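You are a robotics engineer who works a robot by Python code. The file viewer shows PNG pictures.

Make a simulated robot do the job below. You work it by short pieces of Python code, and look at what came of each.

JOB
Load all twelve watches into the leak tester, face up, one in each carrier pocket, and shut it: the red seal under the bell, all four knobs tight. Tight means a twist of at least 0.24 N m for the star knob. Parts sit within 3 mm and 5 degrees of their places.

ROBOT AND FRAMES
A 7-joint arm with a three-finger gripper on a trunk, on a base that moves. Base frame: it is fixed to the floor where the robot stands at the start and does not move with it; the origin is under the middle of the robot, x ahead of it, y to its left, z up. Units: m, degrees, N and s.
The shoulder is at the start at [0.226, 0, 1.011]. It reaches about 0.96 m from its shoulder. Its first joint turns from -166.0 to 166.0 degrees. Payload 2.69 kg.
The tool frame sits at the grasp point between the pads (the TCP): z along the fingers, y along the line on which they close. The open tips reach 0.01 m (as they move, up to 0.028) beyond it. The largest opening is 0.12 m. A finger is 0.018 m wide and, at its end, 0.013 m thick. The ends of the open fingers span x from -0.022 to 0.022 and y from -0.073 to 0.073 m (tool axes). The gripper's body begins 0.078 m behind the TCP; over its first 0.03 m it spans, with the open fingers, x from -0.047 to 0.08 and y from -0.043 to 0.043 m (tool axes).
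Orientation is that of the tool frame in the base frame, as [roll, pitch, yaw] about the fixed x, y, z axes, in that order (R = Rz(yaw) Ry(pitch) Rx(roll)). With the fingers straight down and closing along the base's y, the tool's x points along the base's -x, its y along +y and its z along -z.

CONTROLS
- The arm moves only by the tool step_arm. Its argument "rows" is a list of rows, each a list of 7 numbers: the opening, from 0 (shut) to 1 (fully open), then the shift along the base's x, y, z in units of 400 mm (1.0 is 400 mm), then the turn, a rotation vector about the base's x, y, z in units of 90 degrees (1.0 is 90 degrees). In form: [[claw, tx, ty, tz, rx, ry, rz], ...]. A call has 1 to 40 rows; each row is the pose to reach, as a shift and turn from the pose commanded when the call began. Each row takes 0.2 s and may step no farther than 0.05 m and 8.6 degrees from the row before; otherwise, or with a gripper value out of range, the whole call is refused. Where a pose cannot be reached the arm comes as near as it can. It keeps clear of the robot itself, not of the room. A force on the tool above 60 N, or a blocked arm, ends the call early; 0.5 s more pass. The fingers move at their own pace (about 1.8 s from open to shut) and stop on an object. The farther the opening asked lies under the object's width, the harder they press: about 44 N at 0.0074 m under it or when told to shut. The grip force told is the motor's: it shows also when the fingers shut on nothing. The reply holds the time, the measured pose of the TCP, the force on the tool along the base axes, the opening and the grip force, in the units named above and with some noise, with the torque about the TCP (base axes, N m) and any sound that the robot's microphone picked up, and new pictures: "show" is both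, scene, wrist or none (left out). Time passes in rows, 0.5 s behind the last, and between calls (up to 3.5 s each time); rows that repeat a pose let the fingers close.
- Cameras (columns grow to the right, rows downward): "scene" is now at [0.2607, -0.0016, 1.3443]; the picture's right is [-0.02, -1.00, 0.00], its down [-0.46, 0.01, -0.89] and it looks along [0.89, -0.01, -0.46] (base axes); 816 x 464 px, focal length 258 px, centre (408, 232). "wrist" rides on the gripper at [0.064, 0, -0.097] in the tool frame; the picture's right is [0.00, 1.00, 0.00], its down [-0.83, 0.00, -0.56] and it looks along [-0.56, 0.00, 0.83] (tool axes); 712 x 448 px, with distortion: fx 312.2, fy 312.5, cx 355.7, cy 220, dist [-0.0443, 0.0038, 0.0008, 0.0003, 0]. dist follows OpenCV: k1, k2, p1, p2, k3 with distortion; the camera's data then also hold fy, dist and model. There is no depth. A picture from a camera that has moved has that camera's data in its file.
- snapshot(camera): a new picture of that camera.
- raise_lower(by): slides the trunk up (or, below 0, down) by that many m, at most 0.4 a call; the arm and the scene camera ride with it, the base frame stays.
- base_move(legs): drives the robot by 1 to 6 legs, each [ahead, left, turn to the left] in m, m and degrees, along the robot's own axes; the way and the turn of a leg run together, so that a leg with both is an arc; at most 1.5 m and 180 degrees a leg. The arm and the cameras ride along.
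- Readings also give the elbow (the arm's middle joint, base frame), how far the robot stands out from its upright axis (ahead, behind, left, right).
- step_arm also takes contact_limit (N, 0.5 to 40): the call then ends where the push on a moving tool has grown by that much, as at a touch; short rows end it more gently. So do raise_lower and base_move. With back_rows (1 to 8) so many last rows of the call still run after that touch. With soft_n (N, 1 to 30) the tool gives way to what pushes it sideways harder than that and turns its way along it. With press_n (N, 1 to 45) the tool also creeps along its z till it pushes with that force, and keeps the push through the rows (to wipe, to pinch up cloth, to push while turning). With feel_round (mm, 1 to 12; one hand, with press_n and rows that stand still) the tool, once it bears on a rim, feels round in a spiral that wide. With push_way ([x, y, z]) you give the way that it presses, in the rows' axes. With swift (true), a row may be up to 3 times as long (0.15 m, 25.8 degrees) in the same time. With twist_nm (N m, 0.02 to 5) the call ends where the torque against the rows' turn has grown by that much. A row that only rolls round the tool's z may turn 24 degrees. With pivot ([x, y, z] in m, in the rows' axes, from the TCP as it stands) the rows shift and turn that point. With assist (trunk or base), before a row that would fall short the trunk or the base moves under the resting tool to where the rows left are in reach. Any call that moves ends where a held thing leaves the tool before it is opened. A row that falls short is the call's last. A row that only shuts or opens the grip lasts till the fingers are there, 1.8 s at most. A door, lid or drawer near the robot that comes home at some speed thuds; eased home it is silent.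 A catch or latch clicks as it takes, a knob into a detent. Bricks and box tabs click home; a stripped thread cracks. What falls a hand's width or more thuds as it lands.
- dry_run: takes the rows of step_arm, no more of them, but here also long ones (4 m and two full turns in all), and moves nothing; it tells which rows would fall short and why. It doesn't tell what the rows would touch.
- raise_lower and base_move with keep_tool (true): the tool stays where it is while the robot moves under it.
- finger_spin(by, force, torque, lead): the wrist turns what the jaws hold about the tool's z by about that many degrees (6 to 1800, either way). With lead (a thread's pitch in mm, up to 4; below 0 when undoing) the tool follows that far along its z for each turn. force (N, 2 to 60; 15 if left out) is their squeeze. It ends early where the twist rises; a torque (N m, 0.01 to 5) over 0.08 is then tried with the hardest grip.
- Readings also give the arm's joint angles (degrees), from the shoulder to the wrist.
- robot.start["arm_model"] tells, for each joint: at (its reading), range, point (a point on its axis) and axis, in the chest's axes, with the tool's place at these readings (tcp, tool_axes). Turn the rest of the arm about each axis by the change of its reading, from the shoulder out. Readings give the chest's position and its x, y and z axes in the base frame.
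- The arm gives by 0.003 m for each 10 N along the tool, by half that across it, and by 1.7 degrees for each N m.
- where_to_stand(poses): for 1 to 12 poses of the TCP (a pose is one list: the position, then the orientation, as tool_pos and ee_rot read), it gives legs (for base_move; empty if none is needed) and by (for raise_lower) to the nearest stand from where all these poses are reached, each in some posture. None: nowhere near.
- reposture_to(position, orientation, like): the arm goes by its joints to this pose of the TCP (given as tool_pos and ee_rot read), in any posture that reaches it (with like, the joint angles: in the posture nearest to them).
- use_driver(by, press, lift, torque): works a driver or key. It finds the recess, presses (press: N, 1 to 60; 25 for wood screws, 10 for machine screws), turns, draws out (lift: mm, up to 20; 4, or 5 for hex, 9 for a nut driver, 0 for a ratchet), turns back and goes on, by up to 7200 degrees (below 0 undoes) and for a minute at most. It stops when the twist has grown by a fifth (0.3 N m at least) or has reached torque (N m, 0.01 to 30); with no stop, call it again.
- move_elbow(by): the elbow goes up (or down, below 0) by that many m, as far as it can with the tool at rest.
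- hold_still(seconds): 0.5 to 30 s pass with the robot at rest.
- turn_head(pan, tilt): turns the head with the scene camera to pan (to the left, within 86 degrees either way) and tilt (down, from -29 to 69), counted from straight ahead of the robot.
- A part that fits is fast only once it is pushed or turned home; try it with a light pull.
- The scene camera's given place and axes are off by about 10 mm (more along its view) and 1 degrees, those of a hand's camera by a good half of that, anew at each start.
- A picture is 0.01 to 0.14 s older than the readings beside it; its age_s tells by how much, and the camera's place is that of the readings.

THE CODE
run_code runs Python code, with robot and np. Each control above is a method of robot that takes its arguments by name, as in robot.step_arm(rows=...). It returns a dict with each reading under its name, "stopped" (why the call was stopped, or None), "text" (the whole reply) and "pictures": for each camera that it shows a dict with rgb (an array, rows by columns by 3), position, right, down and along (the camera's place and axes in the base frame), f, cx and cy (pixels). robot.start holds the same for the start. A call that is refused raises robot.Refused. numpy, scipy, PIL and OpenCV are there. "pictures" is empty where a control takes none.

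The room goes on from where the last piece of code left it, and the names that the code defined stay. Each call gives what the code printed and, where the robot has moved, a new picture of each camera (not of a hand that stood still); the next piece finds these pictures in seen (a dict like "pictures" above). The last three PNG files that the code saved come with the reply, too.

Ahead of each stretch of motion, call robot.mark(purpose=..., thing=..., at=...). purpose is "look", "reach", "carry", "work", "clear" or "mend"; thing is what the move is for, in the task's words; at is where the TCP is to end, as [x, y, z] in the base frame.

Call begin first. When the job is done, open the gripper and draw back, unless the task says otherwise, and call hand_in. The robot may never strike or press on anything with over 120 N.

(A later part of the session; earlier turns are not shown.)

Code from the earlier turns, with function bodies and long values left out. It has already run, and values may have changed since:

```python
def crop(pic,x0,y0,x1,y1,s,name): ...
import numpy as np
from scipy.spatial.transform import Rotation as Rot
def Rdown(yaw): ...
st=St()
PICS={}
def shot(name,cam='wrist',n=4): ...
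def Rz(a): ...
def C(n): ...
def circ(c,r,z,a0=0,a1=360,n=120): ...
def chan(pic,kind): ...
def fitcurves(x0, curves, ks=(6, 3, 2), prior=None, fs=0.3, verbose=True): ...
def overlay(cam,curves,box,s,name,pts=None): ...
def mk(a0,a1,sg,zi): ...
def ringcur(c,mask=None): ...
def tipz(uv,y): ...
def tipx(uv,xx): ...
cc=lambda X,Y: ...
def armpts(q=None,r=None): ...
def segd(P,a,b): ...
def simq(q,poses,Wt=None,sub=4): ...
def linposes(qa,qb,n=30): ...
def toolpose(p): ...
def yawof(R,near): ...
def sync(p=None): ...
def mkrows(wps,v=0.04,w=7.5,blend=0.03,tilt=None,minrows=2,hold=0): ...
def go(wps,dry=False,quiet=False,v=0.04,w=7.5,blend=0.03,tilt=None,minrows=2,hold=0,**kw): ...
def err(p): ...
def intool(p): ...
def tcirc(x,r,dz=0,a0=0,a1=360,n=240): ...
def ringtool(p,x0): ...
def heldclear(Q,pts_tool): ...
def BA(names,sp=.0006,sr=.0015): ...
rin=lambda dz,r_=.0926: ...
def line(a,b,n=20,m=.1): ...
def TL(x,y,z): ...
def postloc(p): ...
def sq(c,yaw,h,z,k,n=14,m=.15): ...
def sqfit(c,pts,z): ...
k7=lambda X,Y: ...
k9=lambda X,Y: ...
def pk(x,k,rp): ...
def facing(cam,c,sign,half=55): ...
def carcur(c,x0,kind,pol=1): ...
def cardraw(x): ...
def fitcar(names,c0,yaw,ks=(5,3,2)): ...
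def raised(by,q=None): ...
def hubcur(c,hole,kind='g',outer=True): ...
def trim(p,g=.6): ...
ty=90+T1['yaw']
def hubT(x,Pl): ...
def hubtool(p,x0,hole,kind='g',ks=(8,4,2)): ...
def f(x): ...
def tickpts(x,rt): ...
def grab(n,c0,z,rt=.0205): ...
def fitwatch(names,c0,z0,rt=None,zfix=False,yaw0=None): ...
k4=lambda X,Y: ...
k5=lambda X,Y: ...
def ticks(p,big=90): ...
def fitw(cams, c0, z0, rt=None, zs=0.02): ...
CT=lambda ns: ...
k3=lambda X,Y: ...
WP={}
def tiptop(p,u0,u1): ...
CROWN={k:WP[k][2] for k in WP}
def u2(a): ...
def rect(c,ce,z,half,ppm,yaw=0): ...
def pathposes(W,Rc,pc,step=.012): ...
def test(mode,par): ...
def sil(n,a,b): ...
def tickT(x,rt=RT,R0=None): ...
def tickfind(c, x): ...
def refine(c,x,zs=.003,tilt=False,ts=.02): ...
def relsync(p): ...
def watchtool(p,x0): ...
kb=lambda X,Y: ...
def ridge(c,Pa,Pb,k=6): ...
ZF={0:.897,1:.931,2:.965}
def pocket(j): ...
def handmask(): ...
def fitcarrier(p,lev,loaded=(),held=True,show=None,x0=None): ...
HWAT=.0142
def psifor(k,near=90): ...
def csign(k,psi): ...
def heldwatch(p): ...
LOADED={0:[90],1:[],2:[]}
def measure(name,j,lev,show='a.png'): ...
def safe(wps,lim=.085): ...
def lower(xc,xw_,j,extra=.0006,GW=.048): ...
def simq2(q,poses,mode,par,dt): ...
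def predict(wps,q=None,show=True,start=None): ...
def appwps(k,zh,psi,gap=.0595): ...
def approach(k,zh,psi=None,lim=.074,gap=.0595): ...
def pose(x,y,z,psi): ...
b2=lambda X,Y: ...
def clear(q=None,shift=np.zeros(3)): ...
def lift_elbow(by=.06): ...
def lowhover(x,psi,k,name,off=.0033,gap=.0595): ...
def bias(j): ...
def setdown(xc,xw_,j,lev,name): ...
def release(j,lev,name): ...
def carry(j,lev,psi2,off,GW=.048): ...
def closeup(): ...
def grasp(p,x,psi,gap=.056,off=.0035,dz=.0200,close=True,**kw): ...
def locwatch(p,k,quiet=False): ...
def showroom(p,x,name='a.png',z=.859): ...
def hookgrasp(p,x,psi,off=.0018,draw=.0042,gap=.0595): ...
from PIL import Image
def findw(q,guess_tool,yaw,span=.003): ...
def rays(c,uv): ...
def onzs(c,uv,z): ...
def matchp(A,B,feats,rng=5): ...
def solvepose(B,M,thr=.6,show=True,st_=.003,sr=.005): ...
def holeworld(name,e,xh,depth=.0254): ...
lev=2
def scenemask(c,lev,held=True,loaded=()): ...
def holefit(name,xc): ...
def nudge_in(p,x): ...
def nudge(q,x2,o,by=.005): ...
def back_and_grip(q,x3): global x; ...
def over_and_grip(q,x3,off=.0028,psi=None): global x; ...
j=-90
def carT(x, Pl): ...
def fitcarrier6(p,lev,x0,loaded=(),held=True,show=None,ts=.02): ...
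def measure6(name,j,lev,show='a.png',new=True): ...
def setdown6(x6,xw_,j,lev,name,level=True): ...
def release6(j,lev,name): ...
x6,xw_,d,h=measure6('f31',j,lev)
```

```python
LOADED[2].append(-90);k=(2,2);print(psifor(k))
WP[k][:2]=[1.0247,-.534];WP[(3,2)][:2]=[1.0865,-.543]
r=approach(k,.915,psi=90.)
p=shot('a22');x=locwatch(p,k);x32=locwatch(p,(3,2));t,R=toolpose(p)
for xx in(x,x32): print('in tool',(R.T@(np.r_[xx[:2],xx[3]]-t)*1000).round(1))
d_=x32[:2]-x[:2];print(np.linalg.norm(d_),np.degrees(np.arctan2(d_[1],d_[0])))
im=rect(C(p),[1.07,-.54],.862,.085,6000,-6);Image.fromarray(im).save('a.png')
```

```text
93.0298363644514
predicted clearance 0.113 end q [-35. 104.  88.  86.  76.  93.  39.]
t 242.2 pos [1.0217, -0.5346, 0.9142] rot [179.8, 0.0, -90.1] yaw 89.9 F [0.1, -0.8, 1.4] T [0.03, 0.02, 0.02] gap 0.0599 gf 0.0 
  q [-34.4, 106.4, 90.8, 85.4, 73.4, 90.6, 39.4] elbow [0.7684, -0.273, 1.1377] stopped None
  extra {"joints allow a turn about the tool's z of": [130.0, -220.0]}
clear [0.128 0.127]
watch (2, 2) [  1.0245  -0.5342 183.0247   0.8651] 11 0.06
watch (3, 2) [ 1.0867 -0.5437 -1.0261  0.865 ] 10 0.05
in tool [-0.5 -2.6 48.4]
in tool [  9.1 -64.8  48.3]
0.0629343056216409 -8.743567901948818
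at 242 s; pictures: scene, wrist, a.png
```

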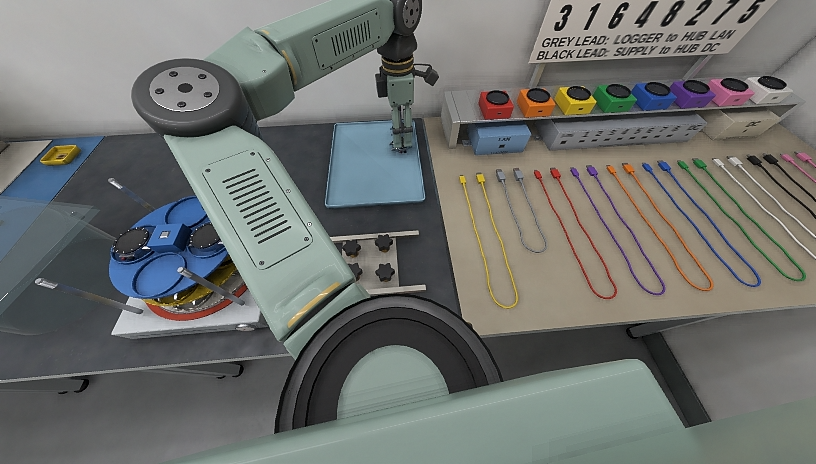

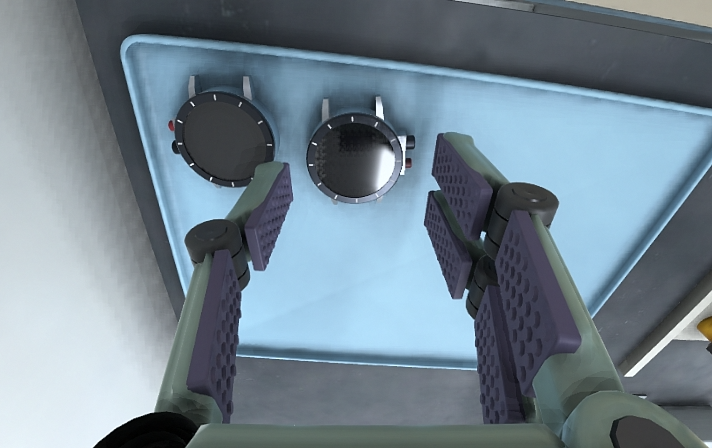

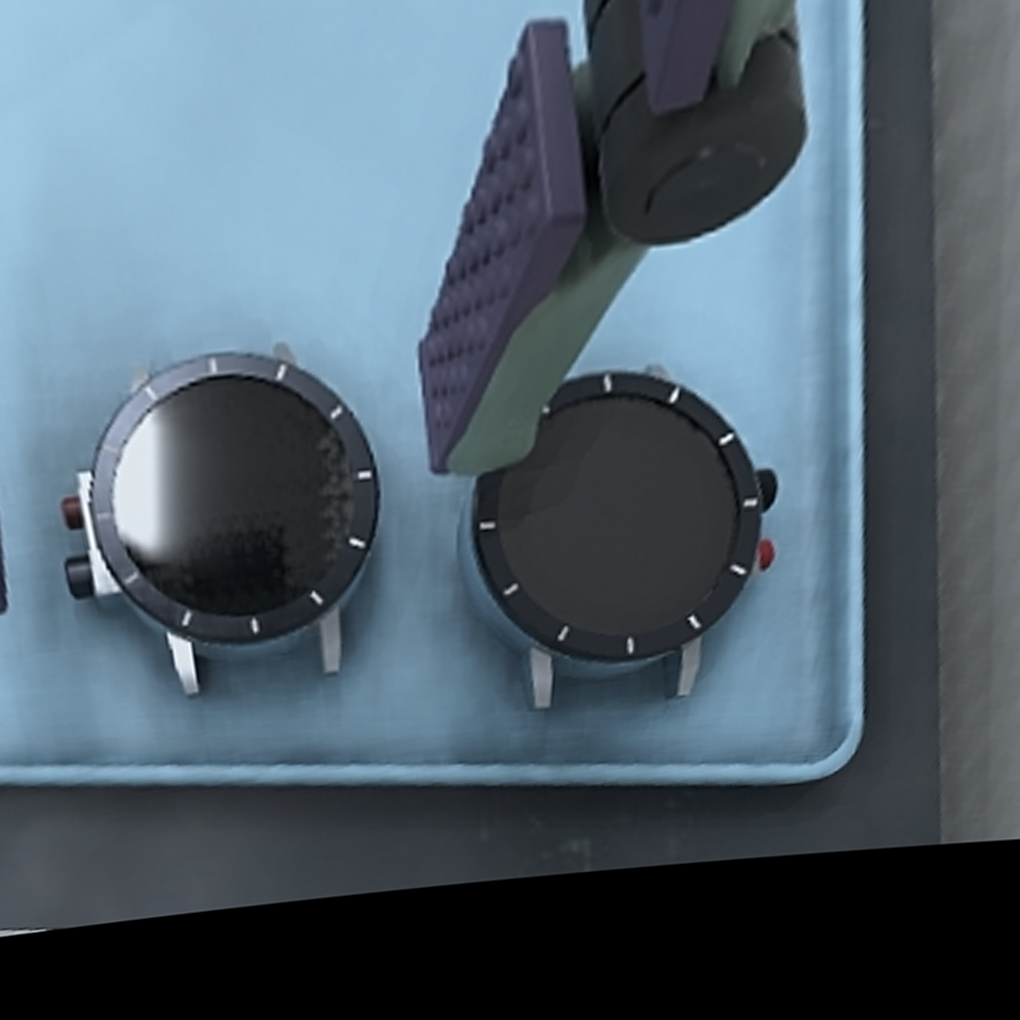

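```python
WP[k][:2]=x[:2];WP[(3,2)][:2]=x32[:2];relsync(p);psi=90.
yw=-.0050
g=x[:2]-(Rdown(psi)@np.array([0,yw,0]))[:2]
r=go([[*g,x[3]+.040,psi,.0595],[*g,x[3]+.0285,psi,.0595]],v=.012,blend=.003,quiet=True)
q=shot('b22');x2,o=findw(q,[0,yw,.0285],x[2]);print(r['force'],r['finger_gap']);crop(q,200,100,480,280,4.5,'a.png')
```

```text
[  1.0232  -0.5339 183.0773   0.8673] tilt [-0.2  0.3] 11 0.06 in tool [ 0.6 -6.7 28.5]
[-0.1, 1.1, -0.5] 0.0599
at 243 s; pictures: scene, wrist, a.png
```

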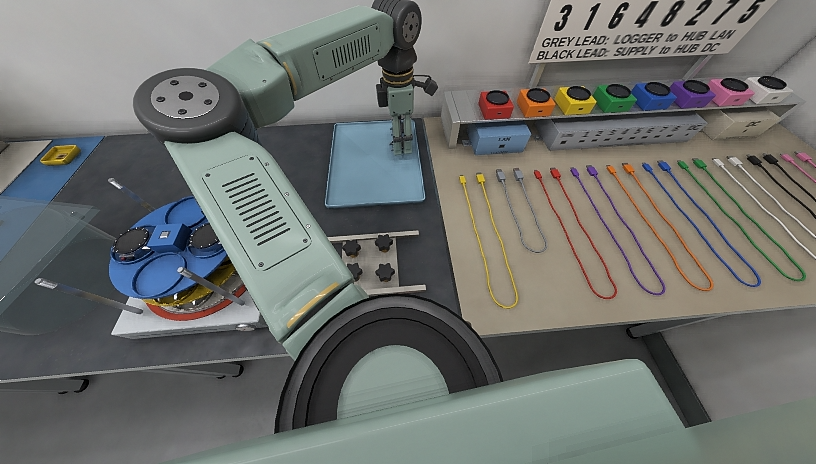

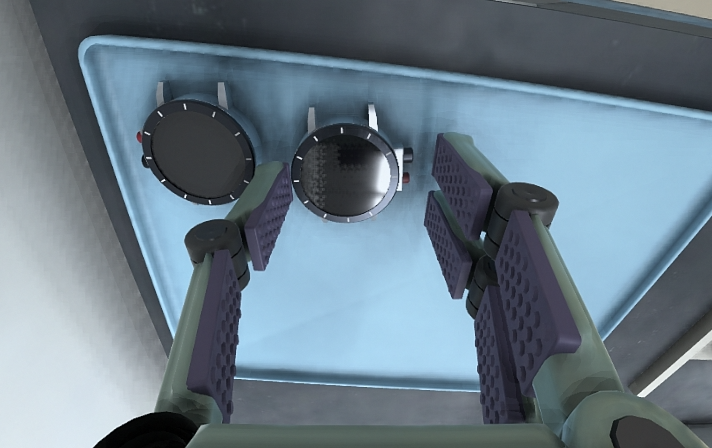

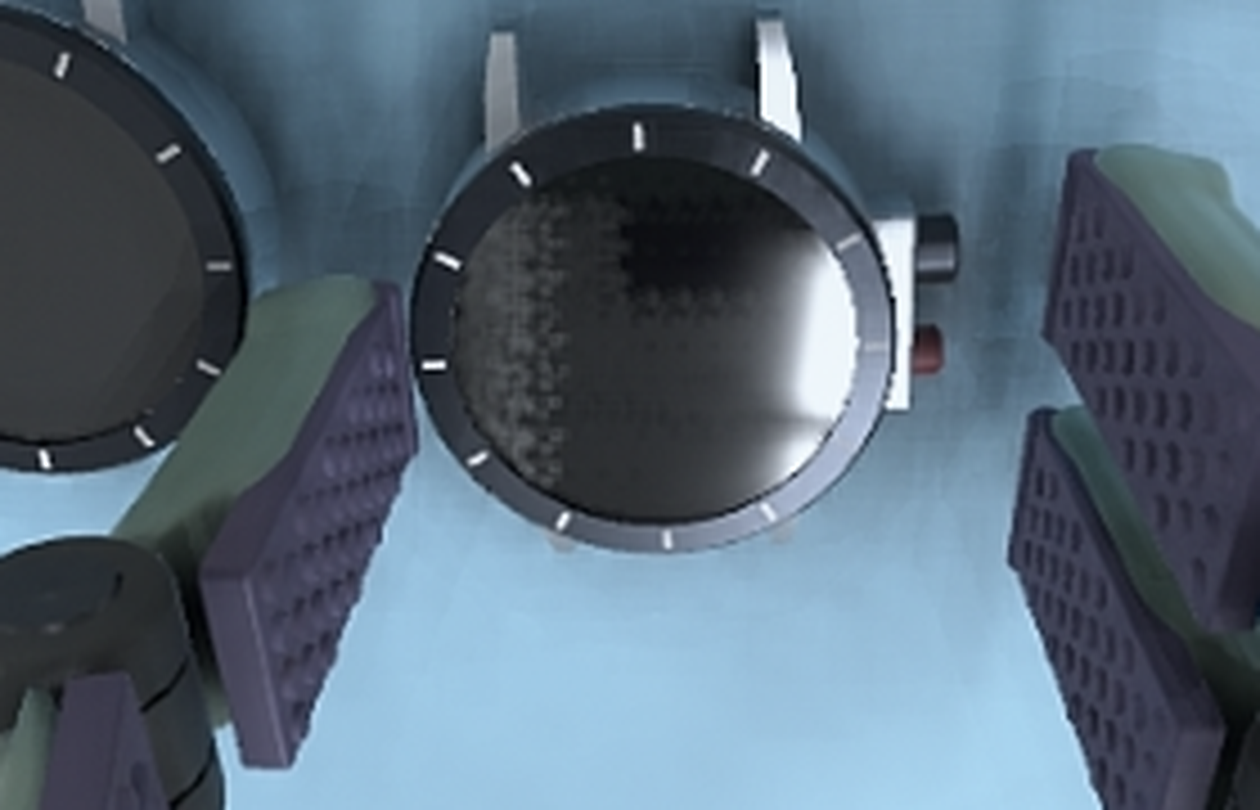

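```python
relsync(q);a=st.cp+st.cR@np.array([o[0]+.0005,o[1]-yw,.001])
r=go([[*a,st.cyaw,.0595]],v=.002,quiet=True)
q=shot('c22');x2,o=findw(q,[0,yw,.0275],x[2])
assert abs(o[1]-yw)<.0009 and o[2]>.026
a=st.cp+st.cR@np.array([0,(o[1]-yw)*.7,0])
r=go([[a[0],a[1],a[2]-.0006,st.cyaw,.0595],[a[0],a[1],a[2]-(o[2]-.0195),st.cyaw,.0595]],v=.002,blend=.0003,hold=1)
q=shot('g');x2,o=findw(q,[0,yw,.0195],x[2]);crop(q,200,100,480,280,4.5,'a.png');x32b,_=findw(q,[.0096,-.0672,.0195],-1.)
```

```text
[  1.0238  -0.533  183.0174   0.865 ] tilt [0.2 0.7] 10 0.05 in tool [-0.8 -4.6 27.8]
t 245.4 pos [1.0184, -0.5348, 0.8854] rot [179.9, -0.1, -90.1] yaw 89.9 F [-0.4, -0.2, 0.6] T [0.01, 0.02, 0.01] gap 0.0594 gf 0.1 
  q [-34.8, 104.4, 92.6, 87.4, 75.4, 88.1, 38.4] elbow [0.7692, -0.2758, 1.123] stopped None
  extra {"joints allow a turn about the tool's z of": [130.0, -220.0]}
[  1.0248  -0.5335 183.1353   0.8674] tilt [-0.4 -0.3] 11 0.08 in tool [-0.8 -4.7 18.2]
[ 1.0872 -0.5428 -0.8325  0.867 ] tilt [-0.  -0.2] 10 0.06 in tool [  8.6 -67.   18.4]
at 245 s; pictures: scene, wrist, a.png
```

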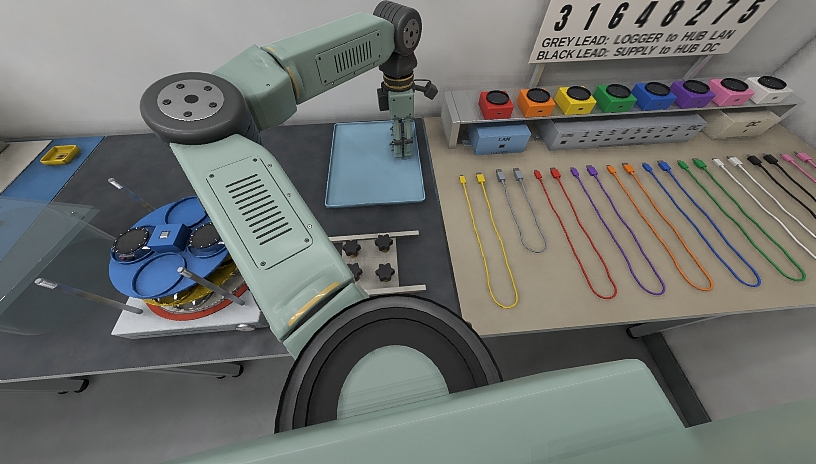

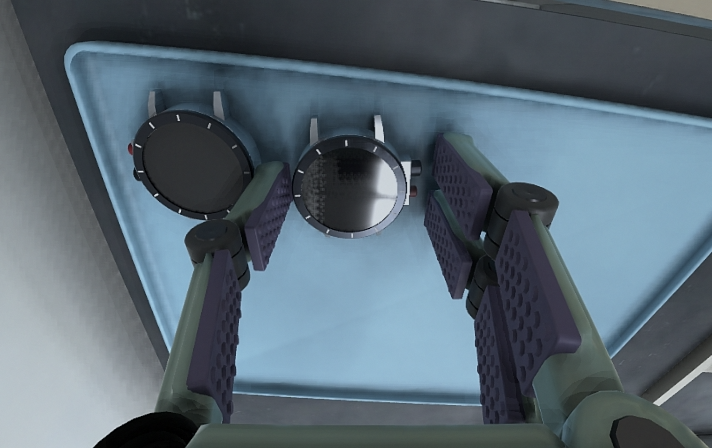

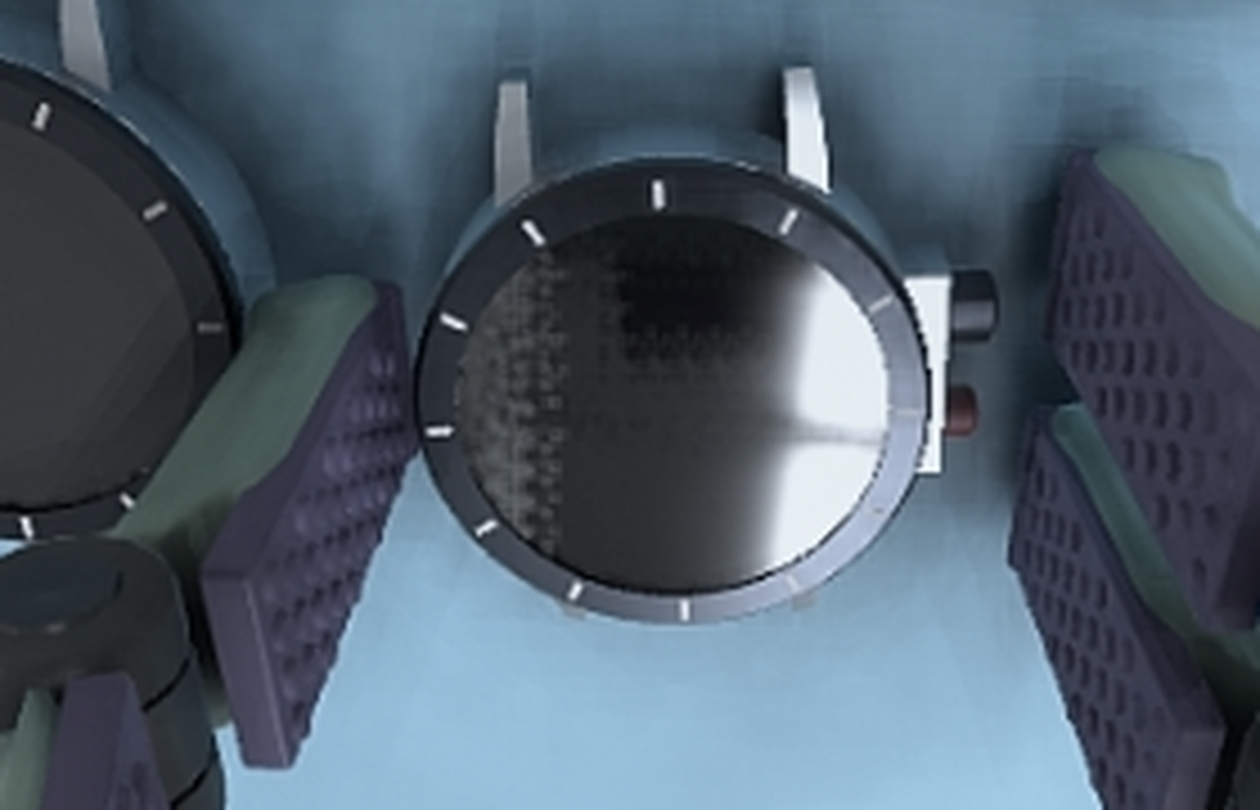

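```python
r=go([[*st.cp,st.cyaw,.048]],minrows=1,hold=1)
q=shot('h');t,R=toolpose(q);x2,o=findw(q,[-.0008,-.0033,.0183],x[2],span=.0015)
assert .051<r['finger_gap']<.055 and r['grasp_force']>10 and np.abs(x2[4:]).max()<.02
st.off=o.copy();st.dyaw=(x2[2]+90-yawof(R,0)+90)%180-90;print(st.dyaw)
j=0
r=carry(j,lev,ty+90,st.off);print('clear',clear())
x6,xw_,d,h=measure6('d22',j,lev)
```

```text
t 246.4 pos [1.0183, -0.5348, 0.8856] rot [179.9, -0.1, -90.1] yaw 89.9 F [-0.6, 0.2, 0.6] T [0.03, -0.04, 0.05] gap 0.0537 gf 24.7 
  q [-34.8, 104.4, 92.6, 87.4, 75.4, 88.1, 38.4] elbow [0.7681, -0.2751, 1.1177] stopped None
  extra {'mean force': [-0.03, -0.18, 0.02], "joints allow a turn about the tool's z of": [130.0, -220.0]}
[  1.0236  -0.5335 183.3148   0.8674] tilt [0.  0.3] 10 0.06 in tool [-0.8 -3.5 18.4]
3.1793129598583505
predicted clearance 0.11 end q [-101.  112.   75.  105.   65.   98.   -4.]
t 250.4 pos [0.7919, -0.1402, 1.0041] rot [179.9, 0.1, -5.3] yaw 174.7 F [0.1, -0.2, -1.0] T [-0.04, 0.0, -0.02] gap 0.0537 gf 24.6 
  q [-99.0, 107.8, 72.2, 105.3, 67.6, 101.5, -5.5] elbow [0.443, -0.106, 1.1554] stopped None
  extra {"joints allow a turn about the tool's z of": [180.0, -30.0]}
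clear [0.228 0.187]
n [40, 0, 0, 17, 18, 15, 2, 5, 23, 40, 40, 12, 16, 11, 4, 7] med res 0.23
n [40, 0, 0, 14, 18, 15, 2, 14, 23, 40, 40, 14, 16, 14, 4, 14] med res 0.15
held [-0.7 -3.5 18.3] yaw 87.8 tilt [0. 0.] 11 0.05
d22 carrier [ 0.7336 -0.1302 -5.3911  0.9673] tilt [-0.09  0.03] offset mm [-0.8  1.3] height mm 5.7
at 250 s; pictures: scene, wrist, a.png
```

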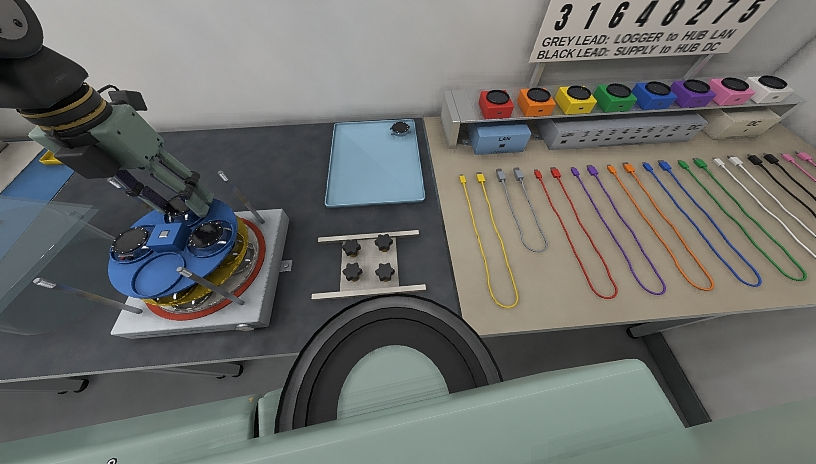

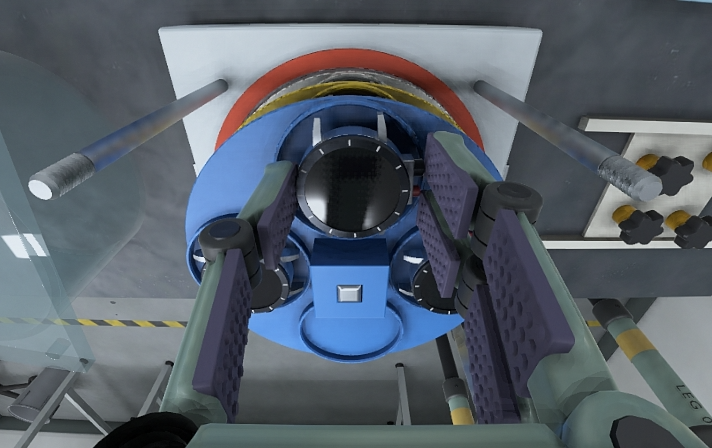

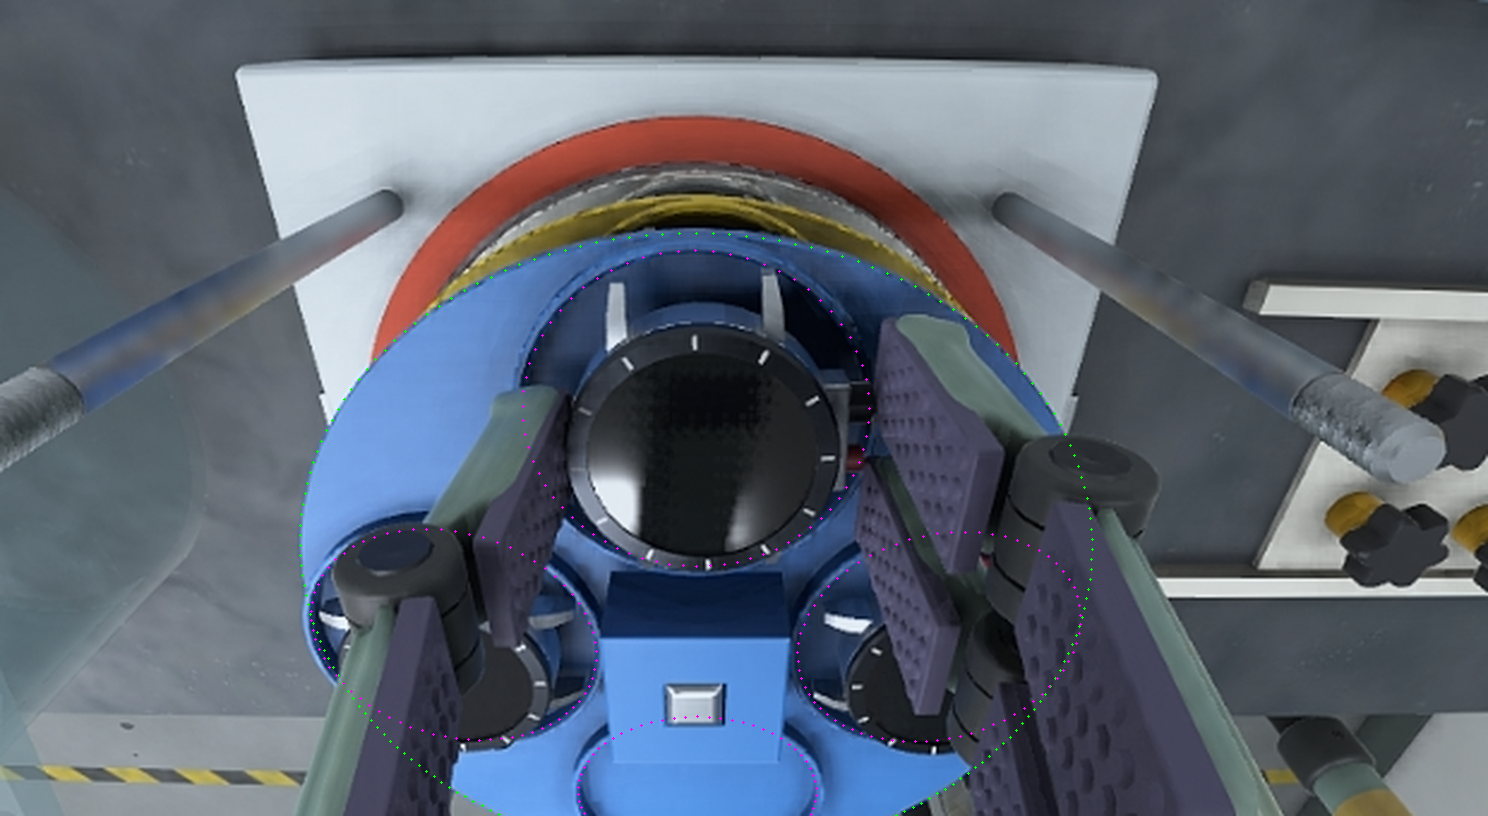

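```python
setdown6(x6,xw_,j,lev,'22')
```

```text
n [40, 0, 0, 19, 19, 13, 1, 5, 22, 40, 40, 11, 19, 7, 0, 9] med res 0.18
n [40, 1, 0, 14, 19, 13, 1, 14, 22, 40, 40, 14, 18, 10, 0, 14] med res 0.14
held [-0.7 -3.5 18.3] yaw 87.7 tilt [-0.1 -0.2] 11 0.04
e122 carrier [ 0.7347 -0.1309 -5.4251  0.9658] tilt [-0.13 -0.19] offset mm [-0.9  0.3] height mm 4.4
t 252.3 pos [0.791, -0.1388, 0.9997] rot [179.9, 0.0, -5.4] yaw 174.6 F [0.5, -1.1, 1.0] T [0.04, 0.0, 0.0] gap 0.0537 gf 24.9 
  q [-99.3, 107.4, 72.6, 105.6, 68.1, 101.2, -5.3] elbow [0.4402, -0.1056, 1.1528] stopped None
  extra {'mean force': [0.12, 0.06, 0.96], "joints allow a turn about the tool's z of": [180.0, -30.0]}
n [40, 0, 0, 25, 19, 12, 2, 4, 21, 40, 39, 11, 22, 9, 0, 7] med res 0.28
n [40, 0, 0, 14, 19, 12, 3, 14, 21, 40, 39, 14, 22, 12, 0, 14] med res 0.19
held [-0.7 -3.5 18.3] yaw 87.7 tilt [-0.1 -0.1] 11 0.04
e22 carrier [ 0.7329 -0.1314 -5.4659  0.9655] tilt [-0.26  0.08] offset mm [ 0.2 -0.7] height mm 1.1
n [40, 2, 0, 25, 19, 16, 4, 5, 21, 40, 40, 12, 22, 13, 2, 6] med res 0.39
n [40, 0, 0, 14, 18, 15, 2, 14, 21, 40, 40, 14, 22, 13, 1, 14] med res 0.19
held [-0.8 -3.2 19.6] yaw 87.5 tilt [0.  0.4] 11 0.05
f22 carrier [ 0.7338 -0.131  -5.4442  0.9665] tilt [-0.07  0.47] offset mm [ 0.2 -0.4] height mm -0.6
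seated {0: [90, -90, 180, 0], 1: [90, -90, 0, 180], 2: [90, -90, 0]}
at 253 s; pictures: scene, wrist, a.png
```

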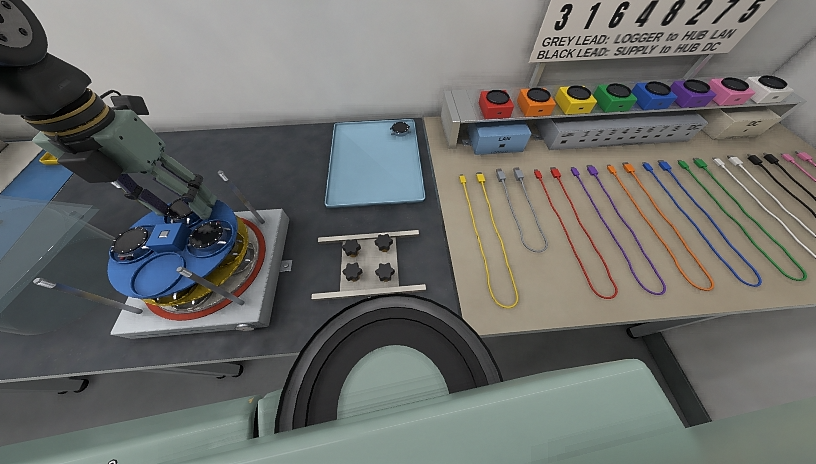

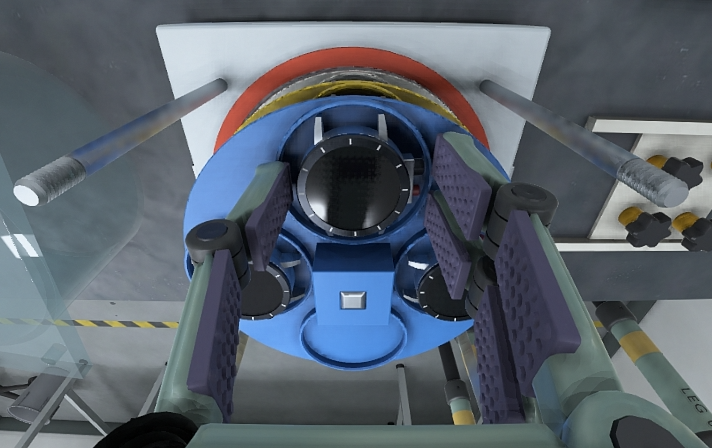

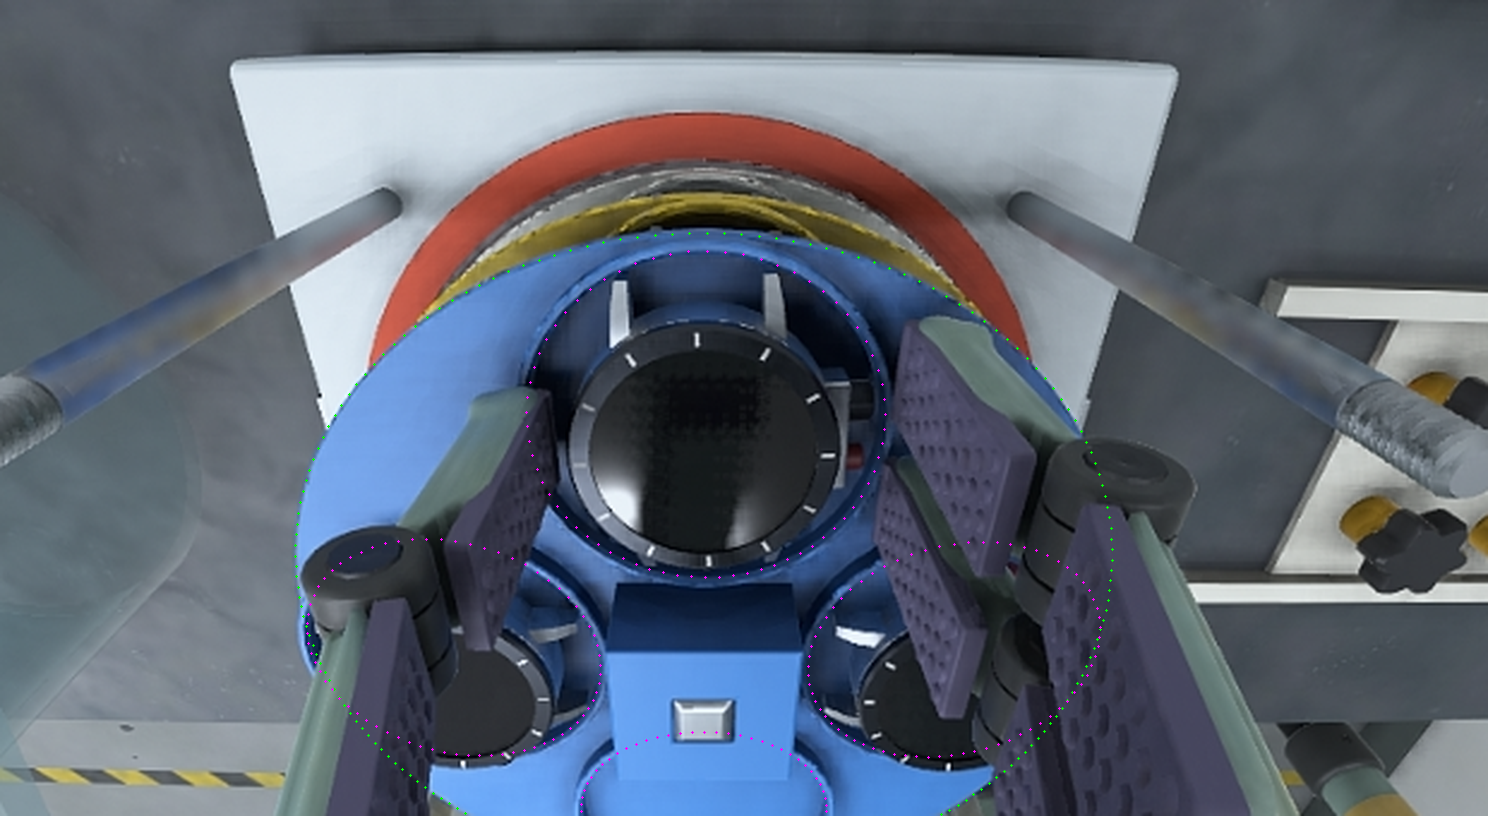

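```python
k=(3,2);print(psifor(k))
WP[k][:2]-=.0072*u2(CROWN[k])
r=approach(k,.915)
WP[k][:2]+=.0072*u2(CROWN[k])
p=shot('a32');x=locwatch(p,k);t,R=toolpose(p);print('in tool',(R.T@(np.r_[x[:2],x[3]]-t)*1000).round(1))
showroom(p,x,name='b.png',z=.862)
q,x2,o=nudge_in(p,x)
assert abs(o[2]-.0255)<.0018 and -.0060<o[1]<-.001
q,x3,o3=nudge(q,x2,o,.0100)
showroom(q,x3[:4],z=.862)
```

```text
89.03
predicted clearance 0.116 end q [-25. 103.  90.  68.  78.  95.  48.]
t 257.5 pos [1.085, -0.5465, 0.9138] rot [179.9, 0.0, -90.9] yaw 89.1 F [-0.5, -0.8, 0.2] T [0.01, -0.01, 0.03] gap 0.0597 gf 0.1 
  q [-24.5, 100.9, 87.7, 67.0, 80.7, 96.4, 48.2] elbow [0.7987, -0.3278, 1.1013] stopped None
  extra {"joints allow a turn about the tool's z of": [120.0, -220.0]}
clear [0.11 0.11]
watch (3, 2) [ 1.0863 -0.5433 -0.8272  0.8665] 12 0.05
in tool [-2.2 -0.7 47.6]
[ 1.0852 -0.5431 -1.0141  0.8661] tilt [0.  0.1] 11 0.02 in tool [ 0.9 -4.7 25.8]
[-0.1, 0.4, 0.0]
[2.7, 0.4, 2.2]
[ 1.0763 -0.5427 -1.544   0.8661] tilt [-0. -0.] 11 0.04 in tool [ 0.5 -6.5 23.6]
at 260 s; pictures: scene, wrist, b.png, a.png
```

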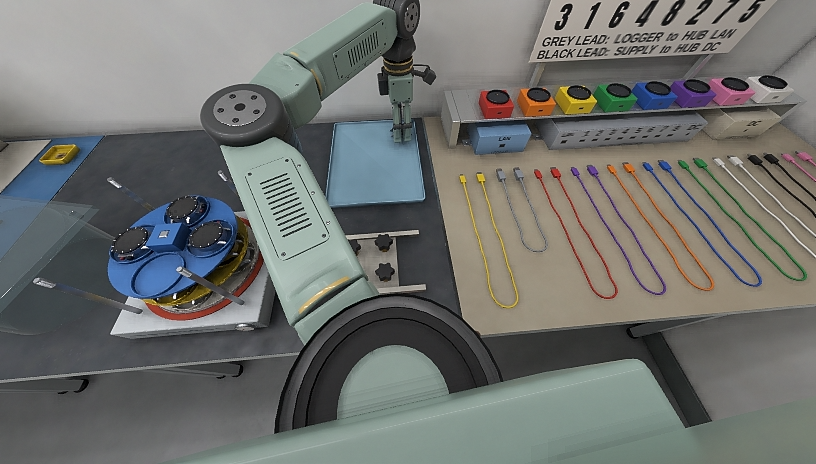

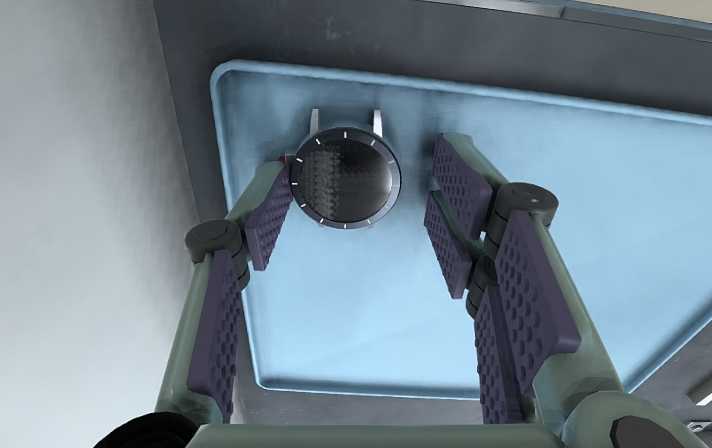

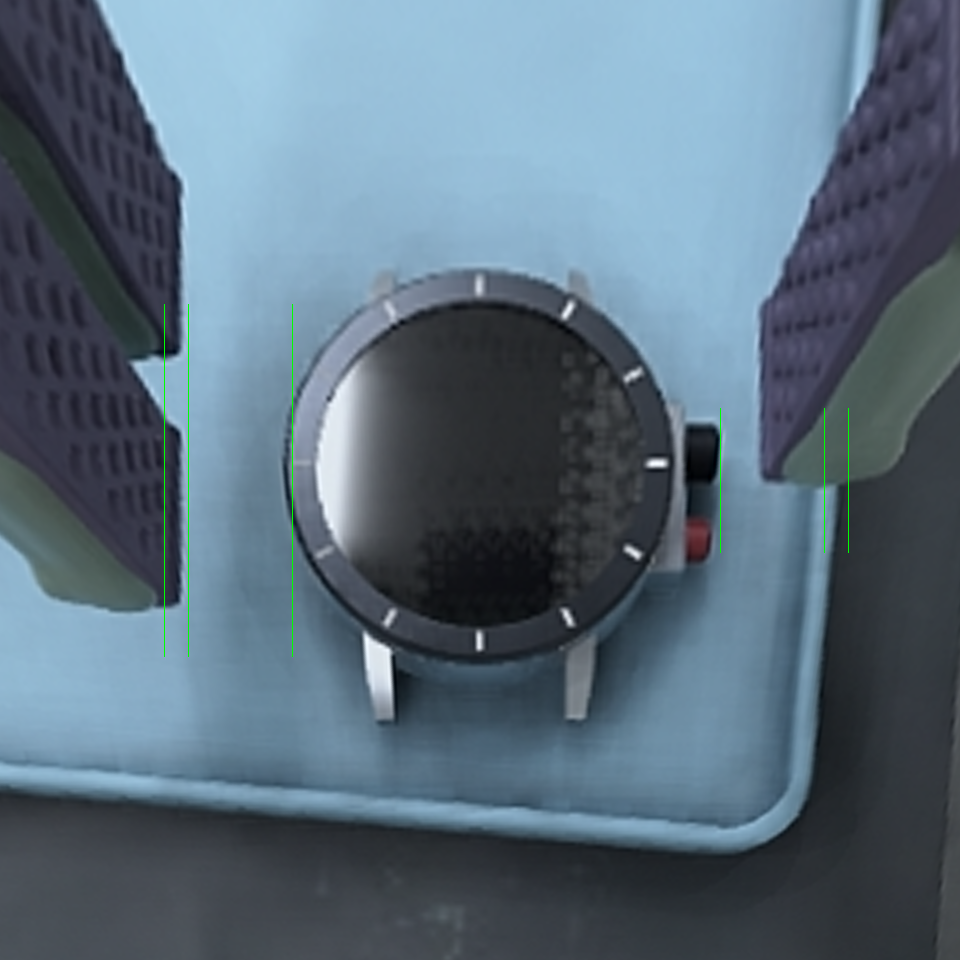

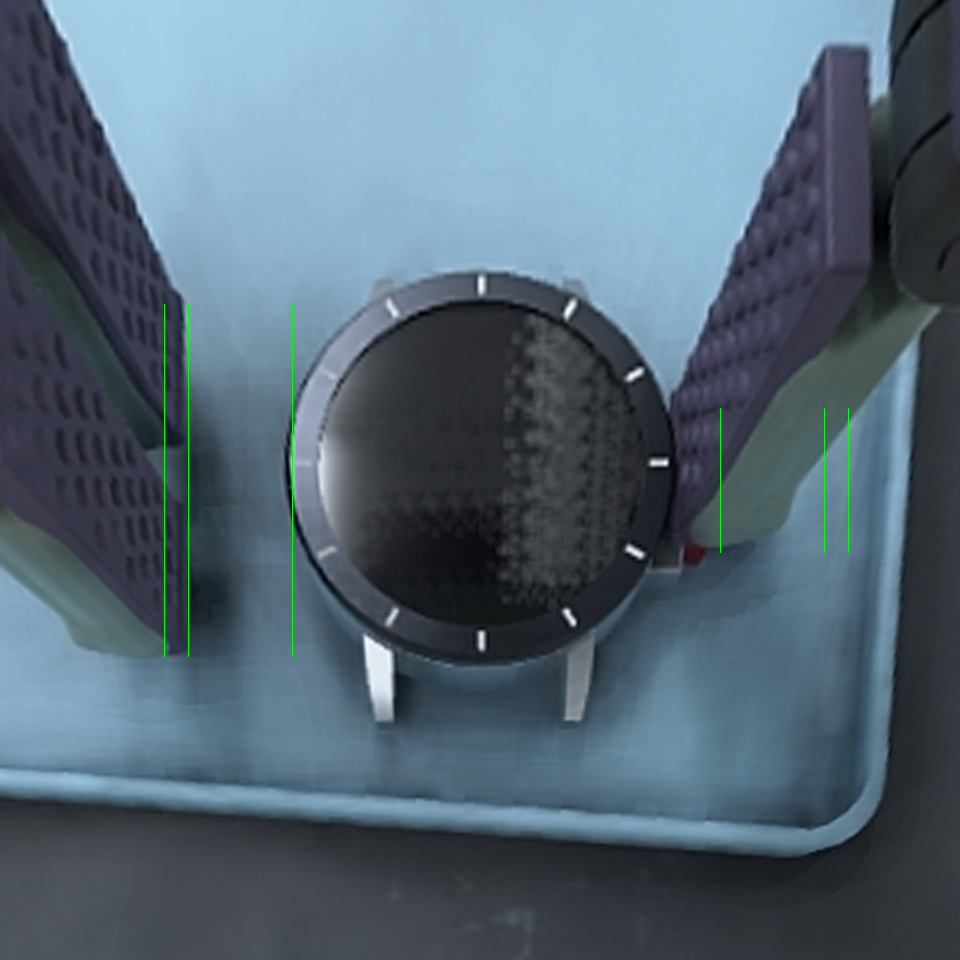

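```python
over_and_grip(q,x3,off=.0030,psi=x3[2]+90)
j=180
r=carry(j,lev,ty+90,st.off);print('clear',clear())
x6,xw_,d,h=measure6('d32',j,lev)
```

```text
[ 1.0755 -0.543  -1.6936  0.8653] tilt [ 0.  -0.6] 12 0.09 in tool [-0.   3.7 27.1]
[0.3, 1.2, -0.1]
[ 1.0756 -0.5433 -1.7251  0.8672] tilt [-0.1  0.3] 8 0.04 in tool [-0.5  2.8 18.8]
gap 0.0525 grip 20.1
held [-0.1  3.7 18.5] yaw off -0.0 9 0.05
predicted clearance 0.101 end q [-119.  109.   68.  116.   63.  100.    3.]
t 267.9 pos [0.6777, -0.1238, 1.005] rot [-179.9, -0.1, -5.4] yaw 174.6 F [-0.2, 0.1, 0.0] T [0.0, 0.01, 0.02] gap 0.0525 gf 20.3 
  q [-118.0, 105.6, 66.4, 116.3, 65.0, 103.0, 1.4] elbow [0.3278, -0.1293, 1.1459] stopped None
  extra {"joints allow a turn about the tool's z of": [170.0, -20.0]}
clear [0.276 0.209]
n [0, 0, 0, 0, 25, 25, 0, 0, 10, 0, 0, 1, 0, 26, 0, 2] med res 0.41
n [0, 0, 0, 14, 23, 25, 0, 14, 0, 0, 0, 14, 0, 25, 0, 14] med res 0.26
held [-0.3  3.6 18.9] yaw 84.4 tilt [-0.1  0. ] 12 0.05
d32 carrier [ 0.7342 -0.1308 -5.2323  0.9666] tilt [-0.11  0.51] offset mm [0.3 0.3] height mm 4.8
at 268 s; pictures: scene, wrist, a.png
```

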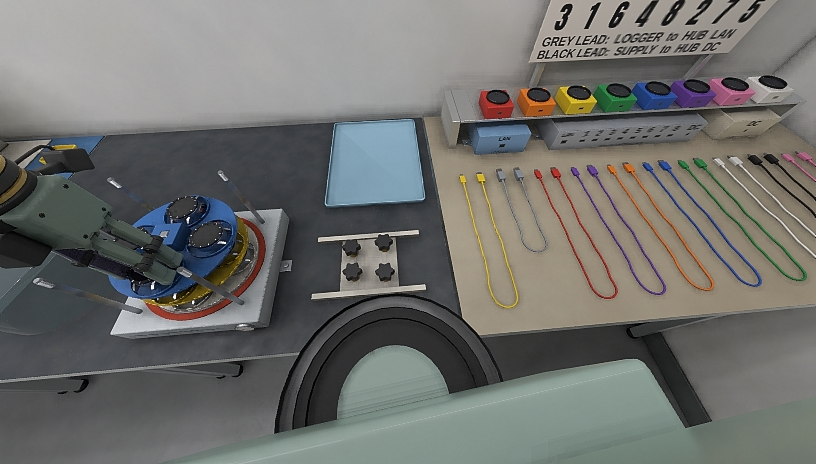

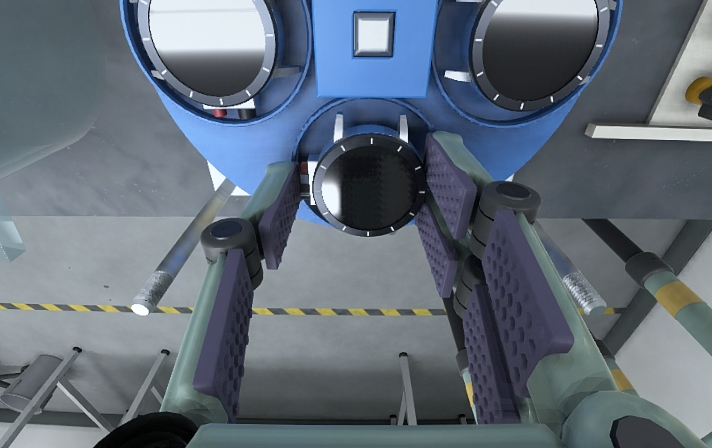

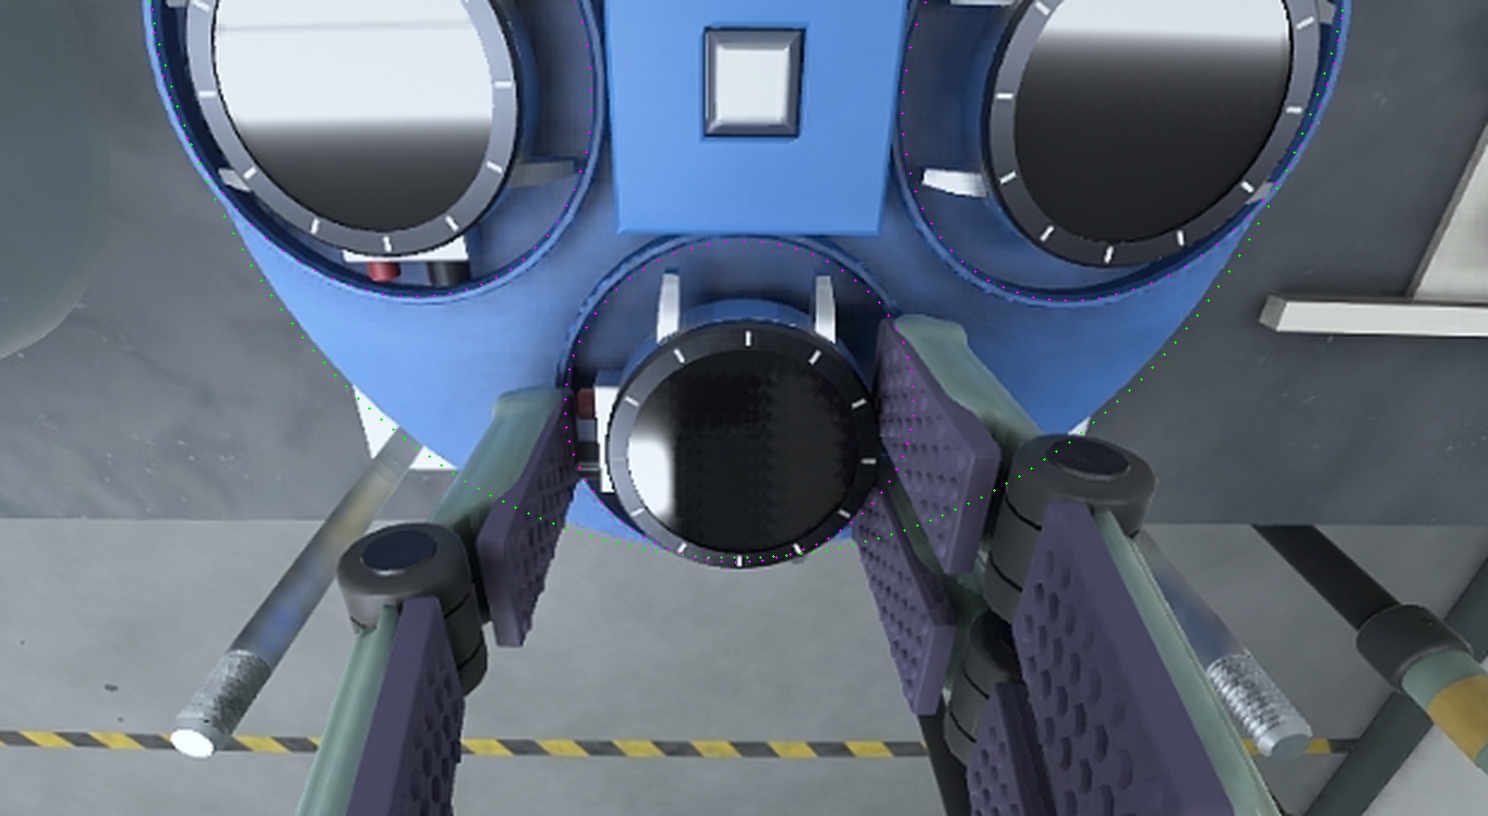

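```python
def nbrs(p,lev,js=(90,-90)):
    c=C(p);out=[]
    for jj in js:
        best=None
        for a_ in(-5,):
          for dz in(-.002,0,.002):
            for dx in(-.003,-.0015,0,.0015,.003):
              for dy in(-.0015,0,.0015):
                try: x2,n,res=refine(c,np.array([*(pocket(jj)+[dx,dy]),a_,ZF[lev]+HWAT+dz]),zs=.01)
                except Exception: continue
                if best is None or n-20*res>best[1]-20*best[2]: best=(x2,n,res)
        print(jj,best);out.append(best[0])
    return out
nb=nbrs(PICS['d32'],2)
_fc=fitcurves
def wide(name,j,lev,x0,show='a.png'):
    global fitcurves
    p=PICS[name]
    fitcurves=lambda x0,cur,ks=None,**kw:_fc(x0,cur,ks=(8,5,3,2),**kw)
    try: x6=fitcarrier6(p,lev,x0,LOADED[lev],show=show)
    finally: fitcurves=_fc
    xw_=heldwatch(p);Pk=carT(x6,np.array([[*(.056*u2(j)),0]]))[0];d=Pk[:2]-xw_[:2];h=xw_[3]-HWAT-Pk[2]
    print(name,'carrier',x6[:4],'tilt',np.degrees(x6[4:]).round(2),'offset mm',(d*1000).round(1),'height mm %.1f'%(h*1000));return x6,xw_,d,h
m_=(nb[0]+nb[1])/2
x6,xw_,d,h=wide('d32',j,lev,np.array([m_[0],m_[1],-5.3,m_[3]-HWAT]))
```

```text
90 (array([ 0.7389, -0.0748, -4.6576,  0.9789]), 7, 0.03)
-90 (array([ 0.7276, -0.188 , -5.8718,  0.979 ]), 7, 0.04)
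n [0, 0, 0, 0, 24, 24, 0, 14, 16, 0, 0, 0, 0, 27, 1, 14] med res 0.18
held [-0.3  3.6 18.9] yaw 84.4 tilt [-0.1  0. ] 12 0.05
d32 carrier [ 0.7336 -0.1307 -5.2708  0.9666] tilt [-0.35 -2.39] offset mm [-0.3  0.4] height mm 7.6
at 268 s; pictures: a.png
```

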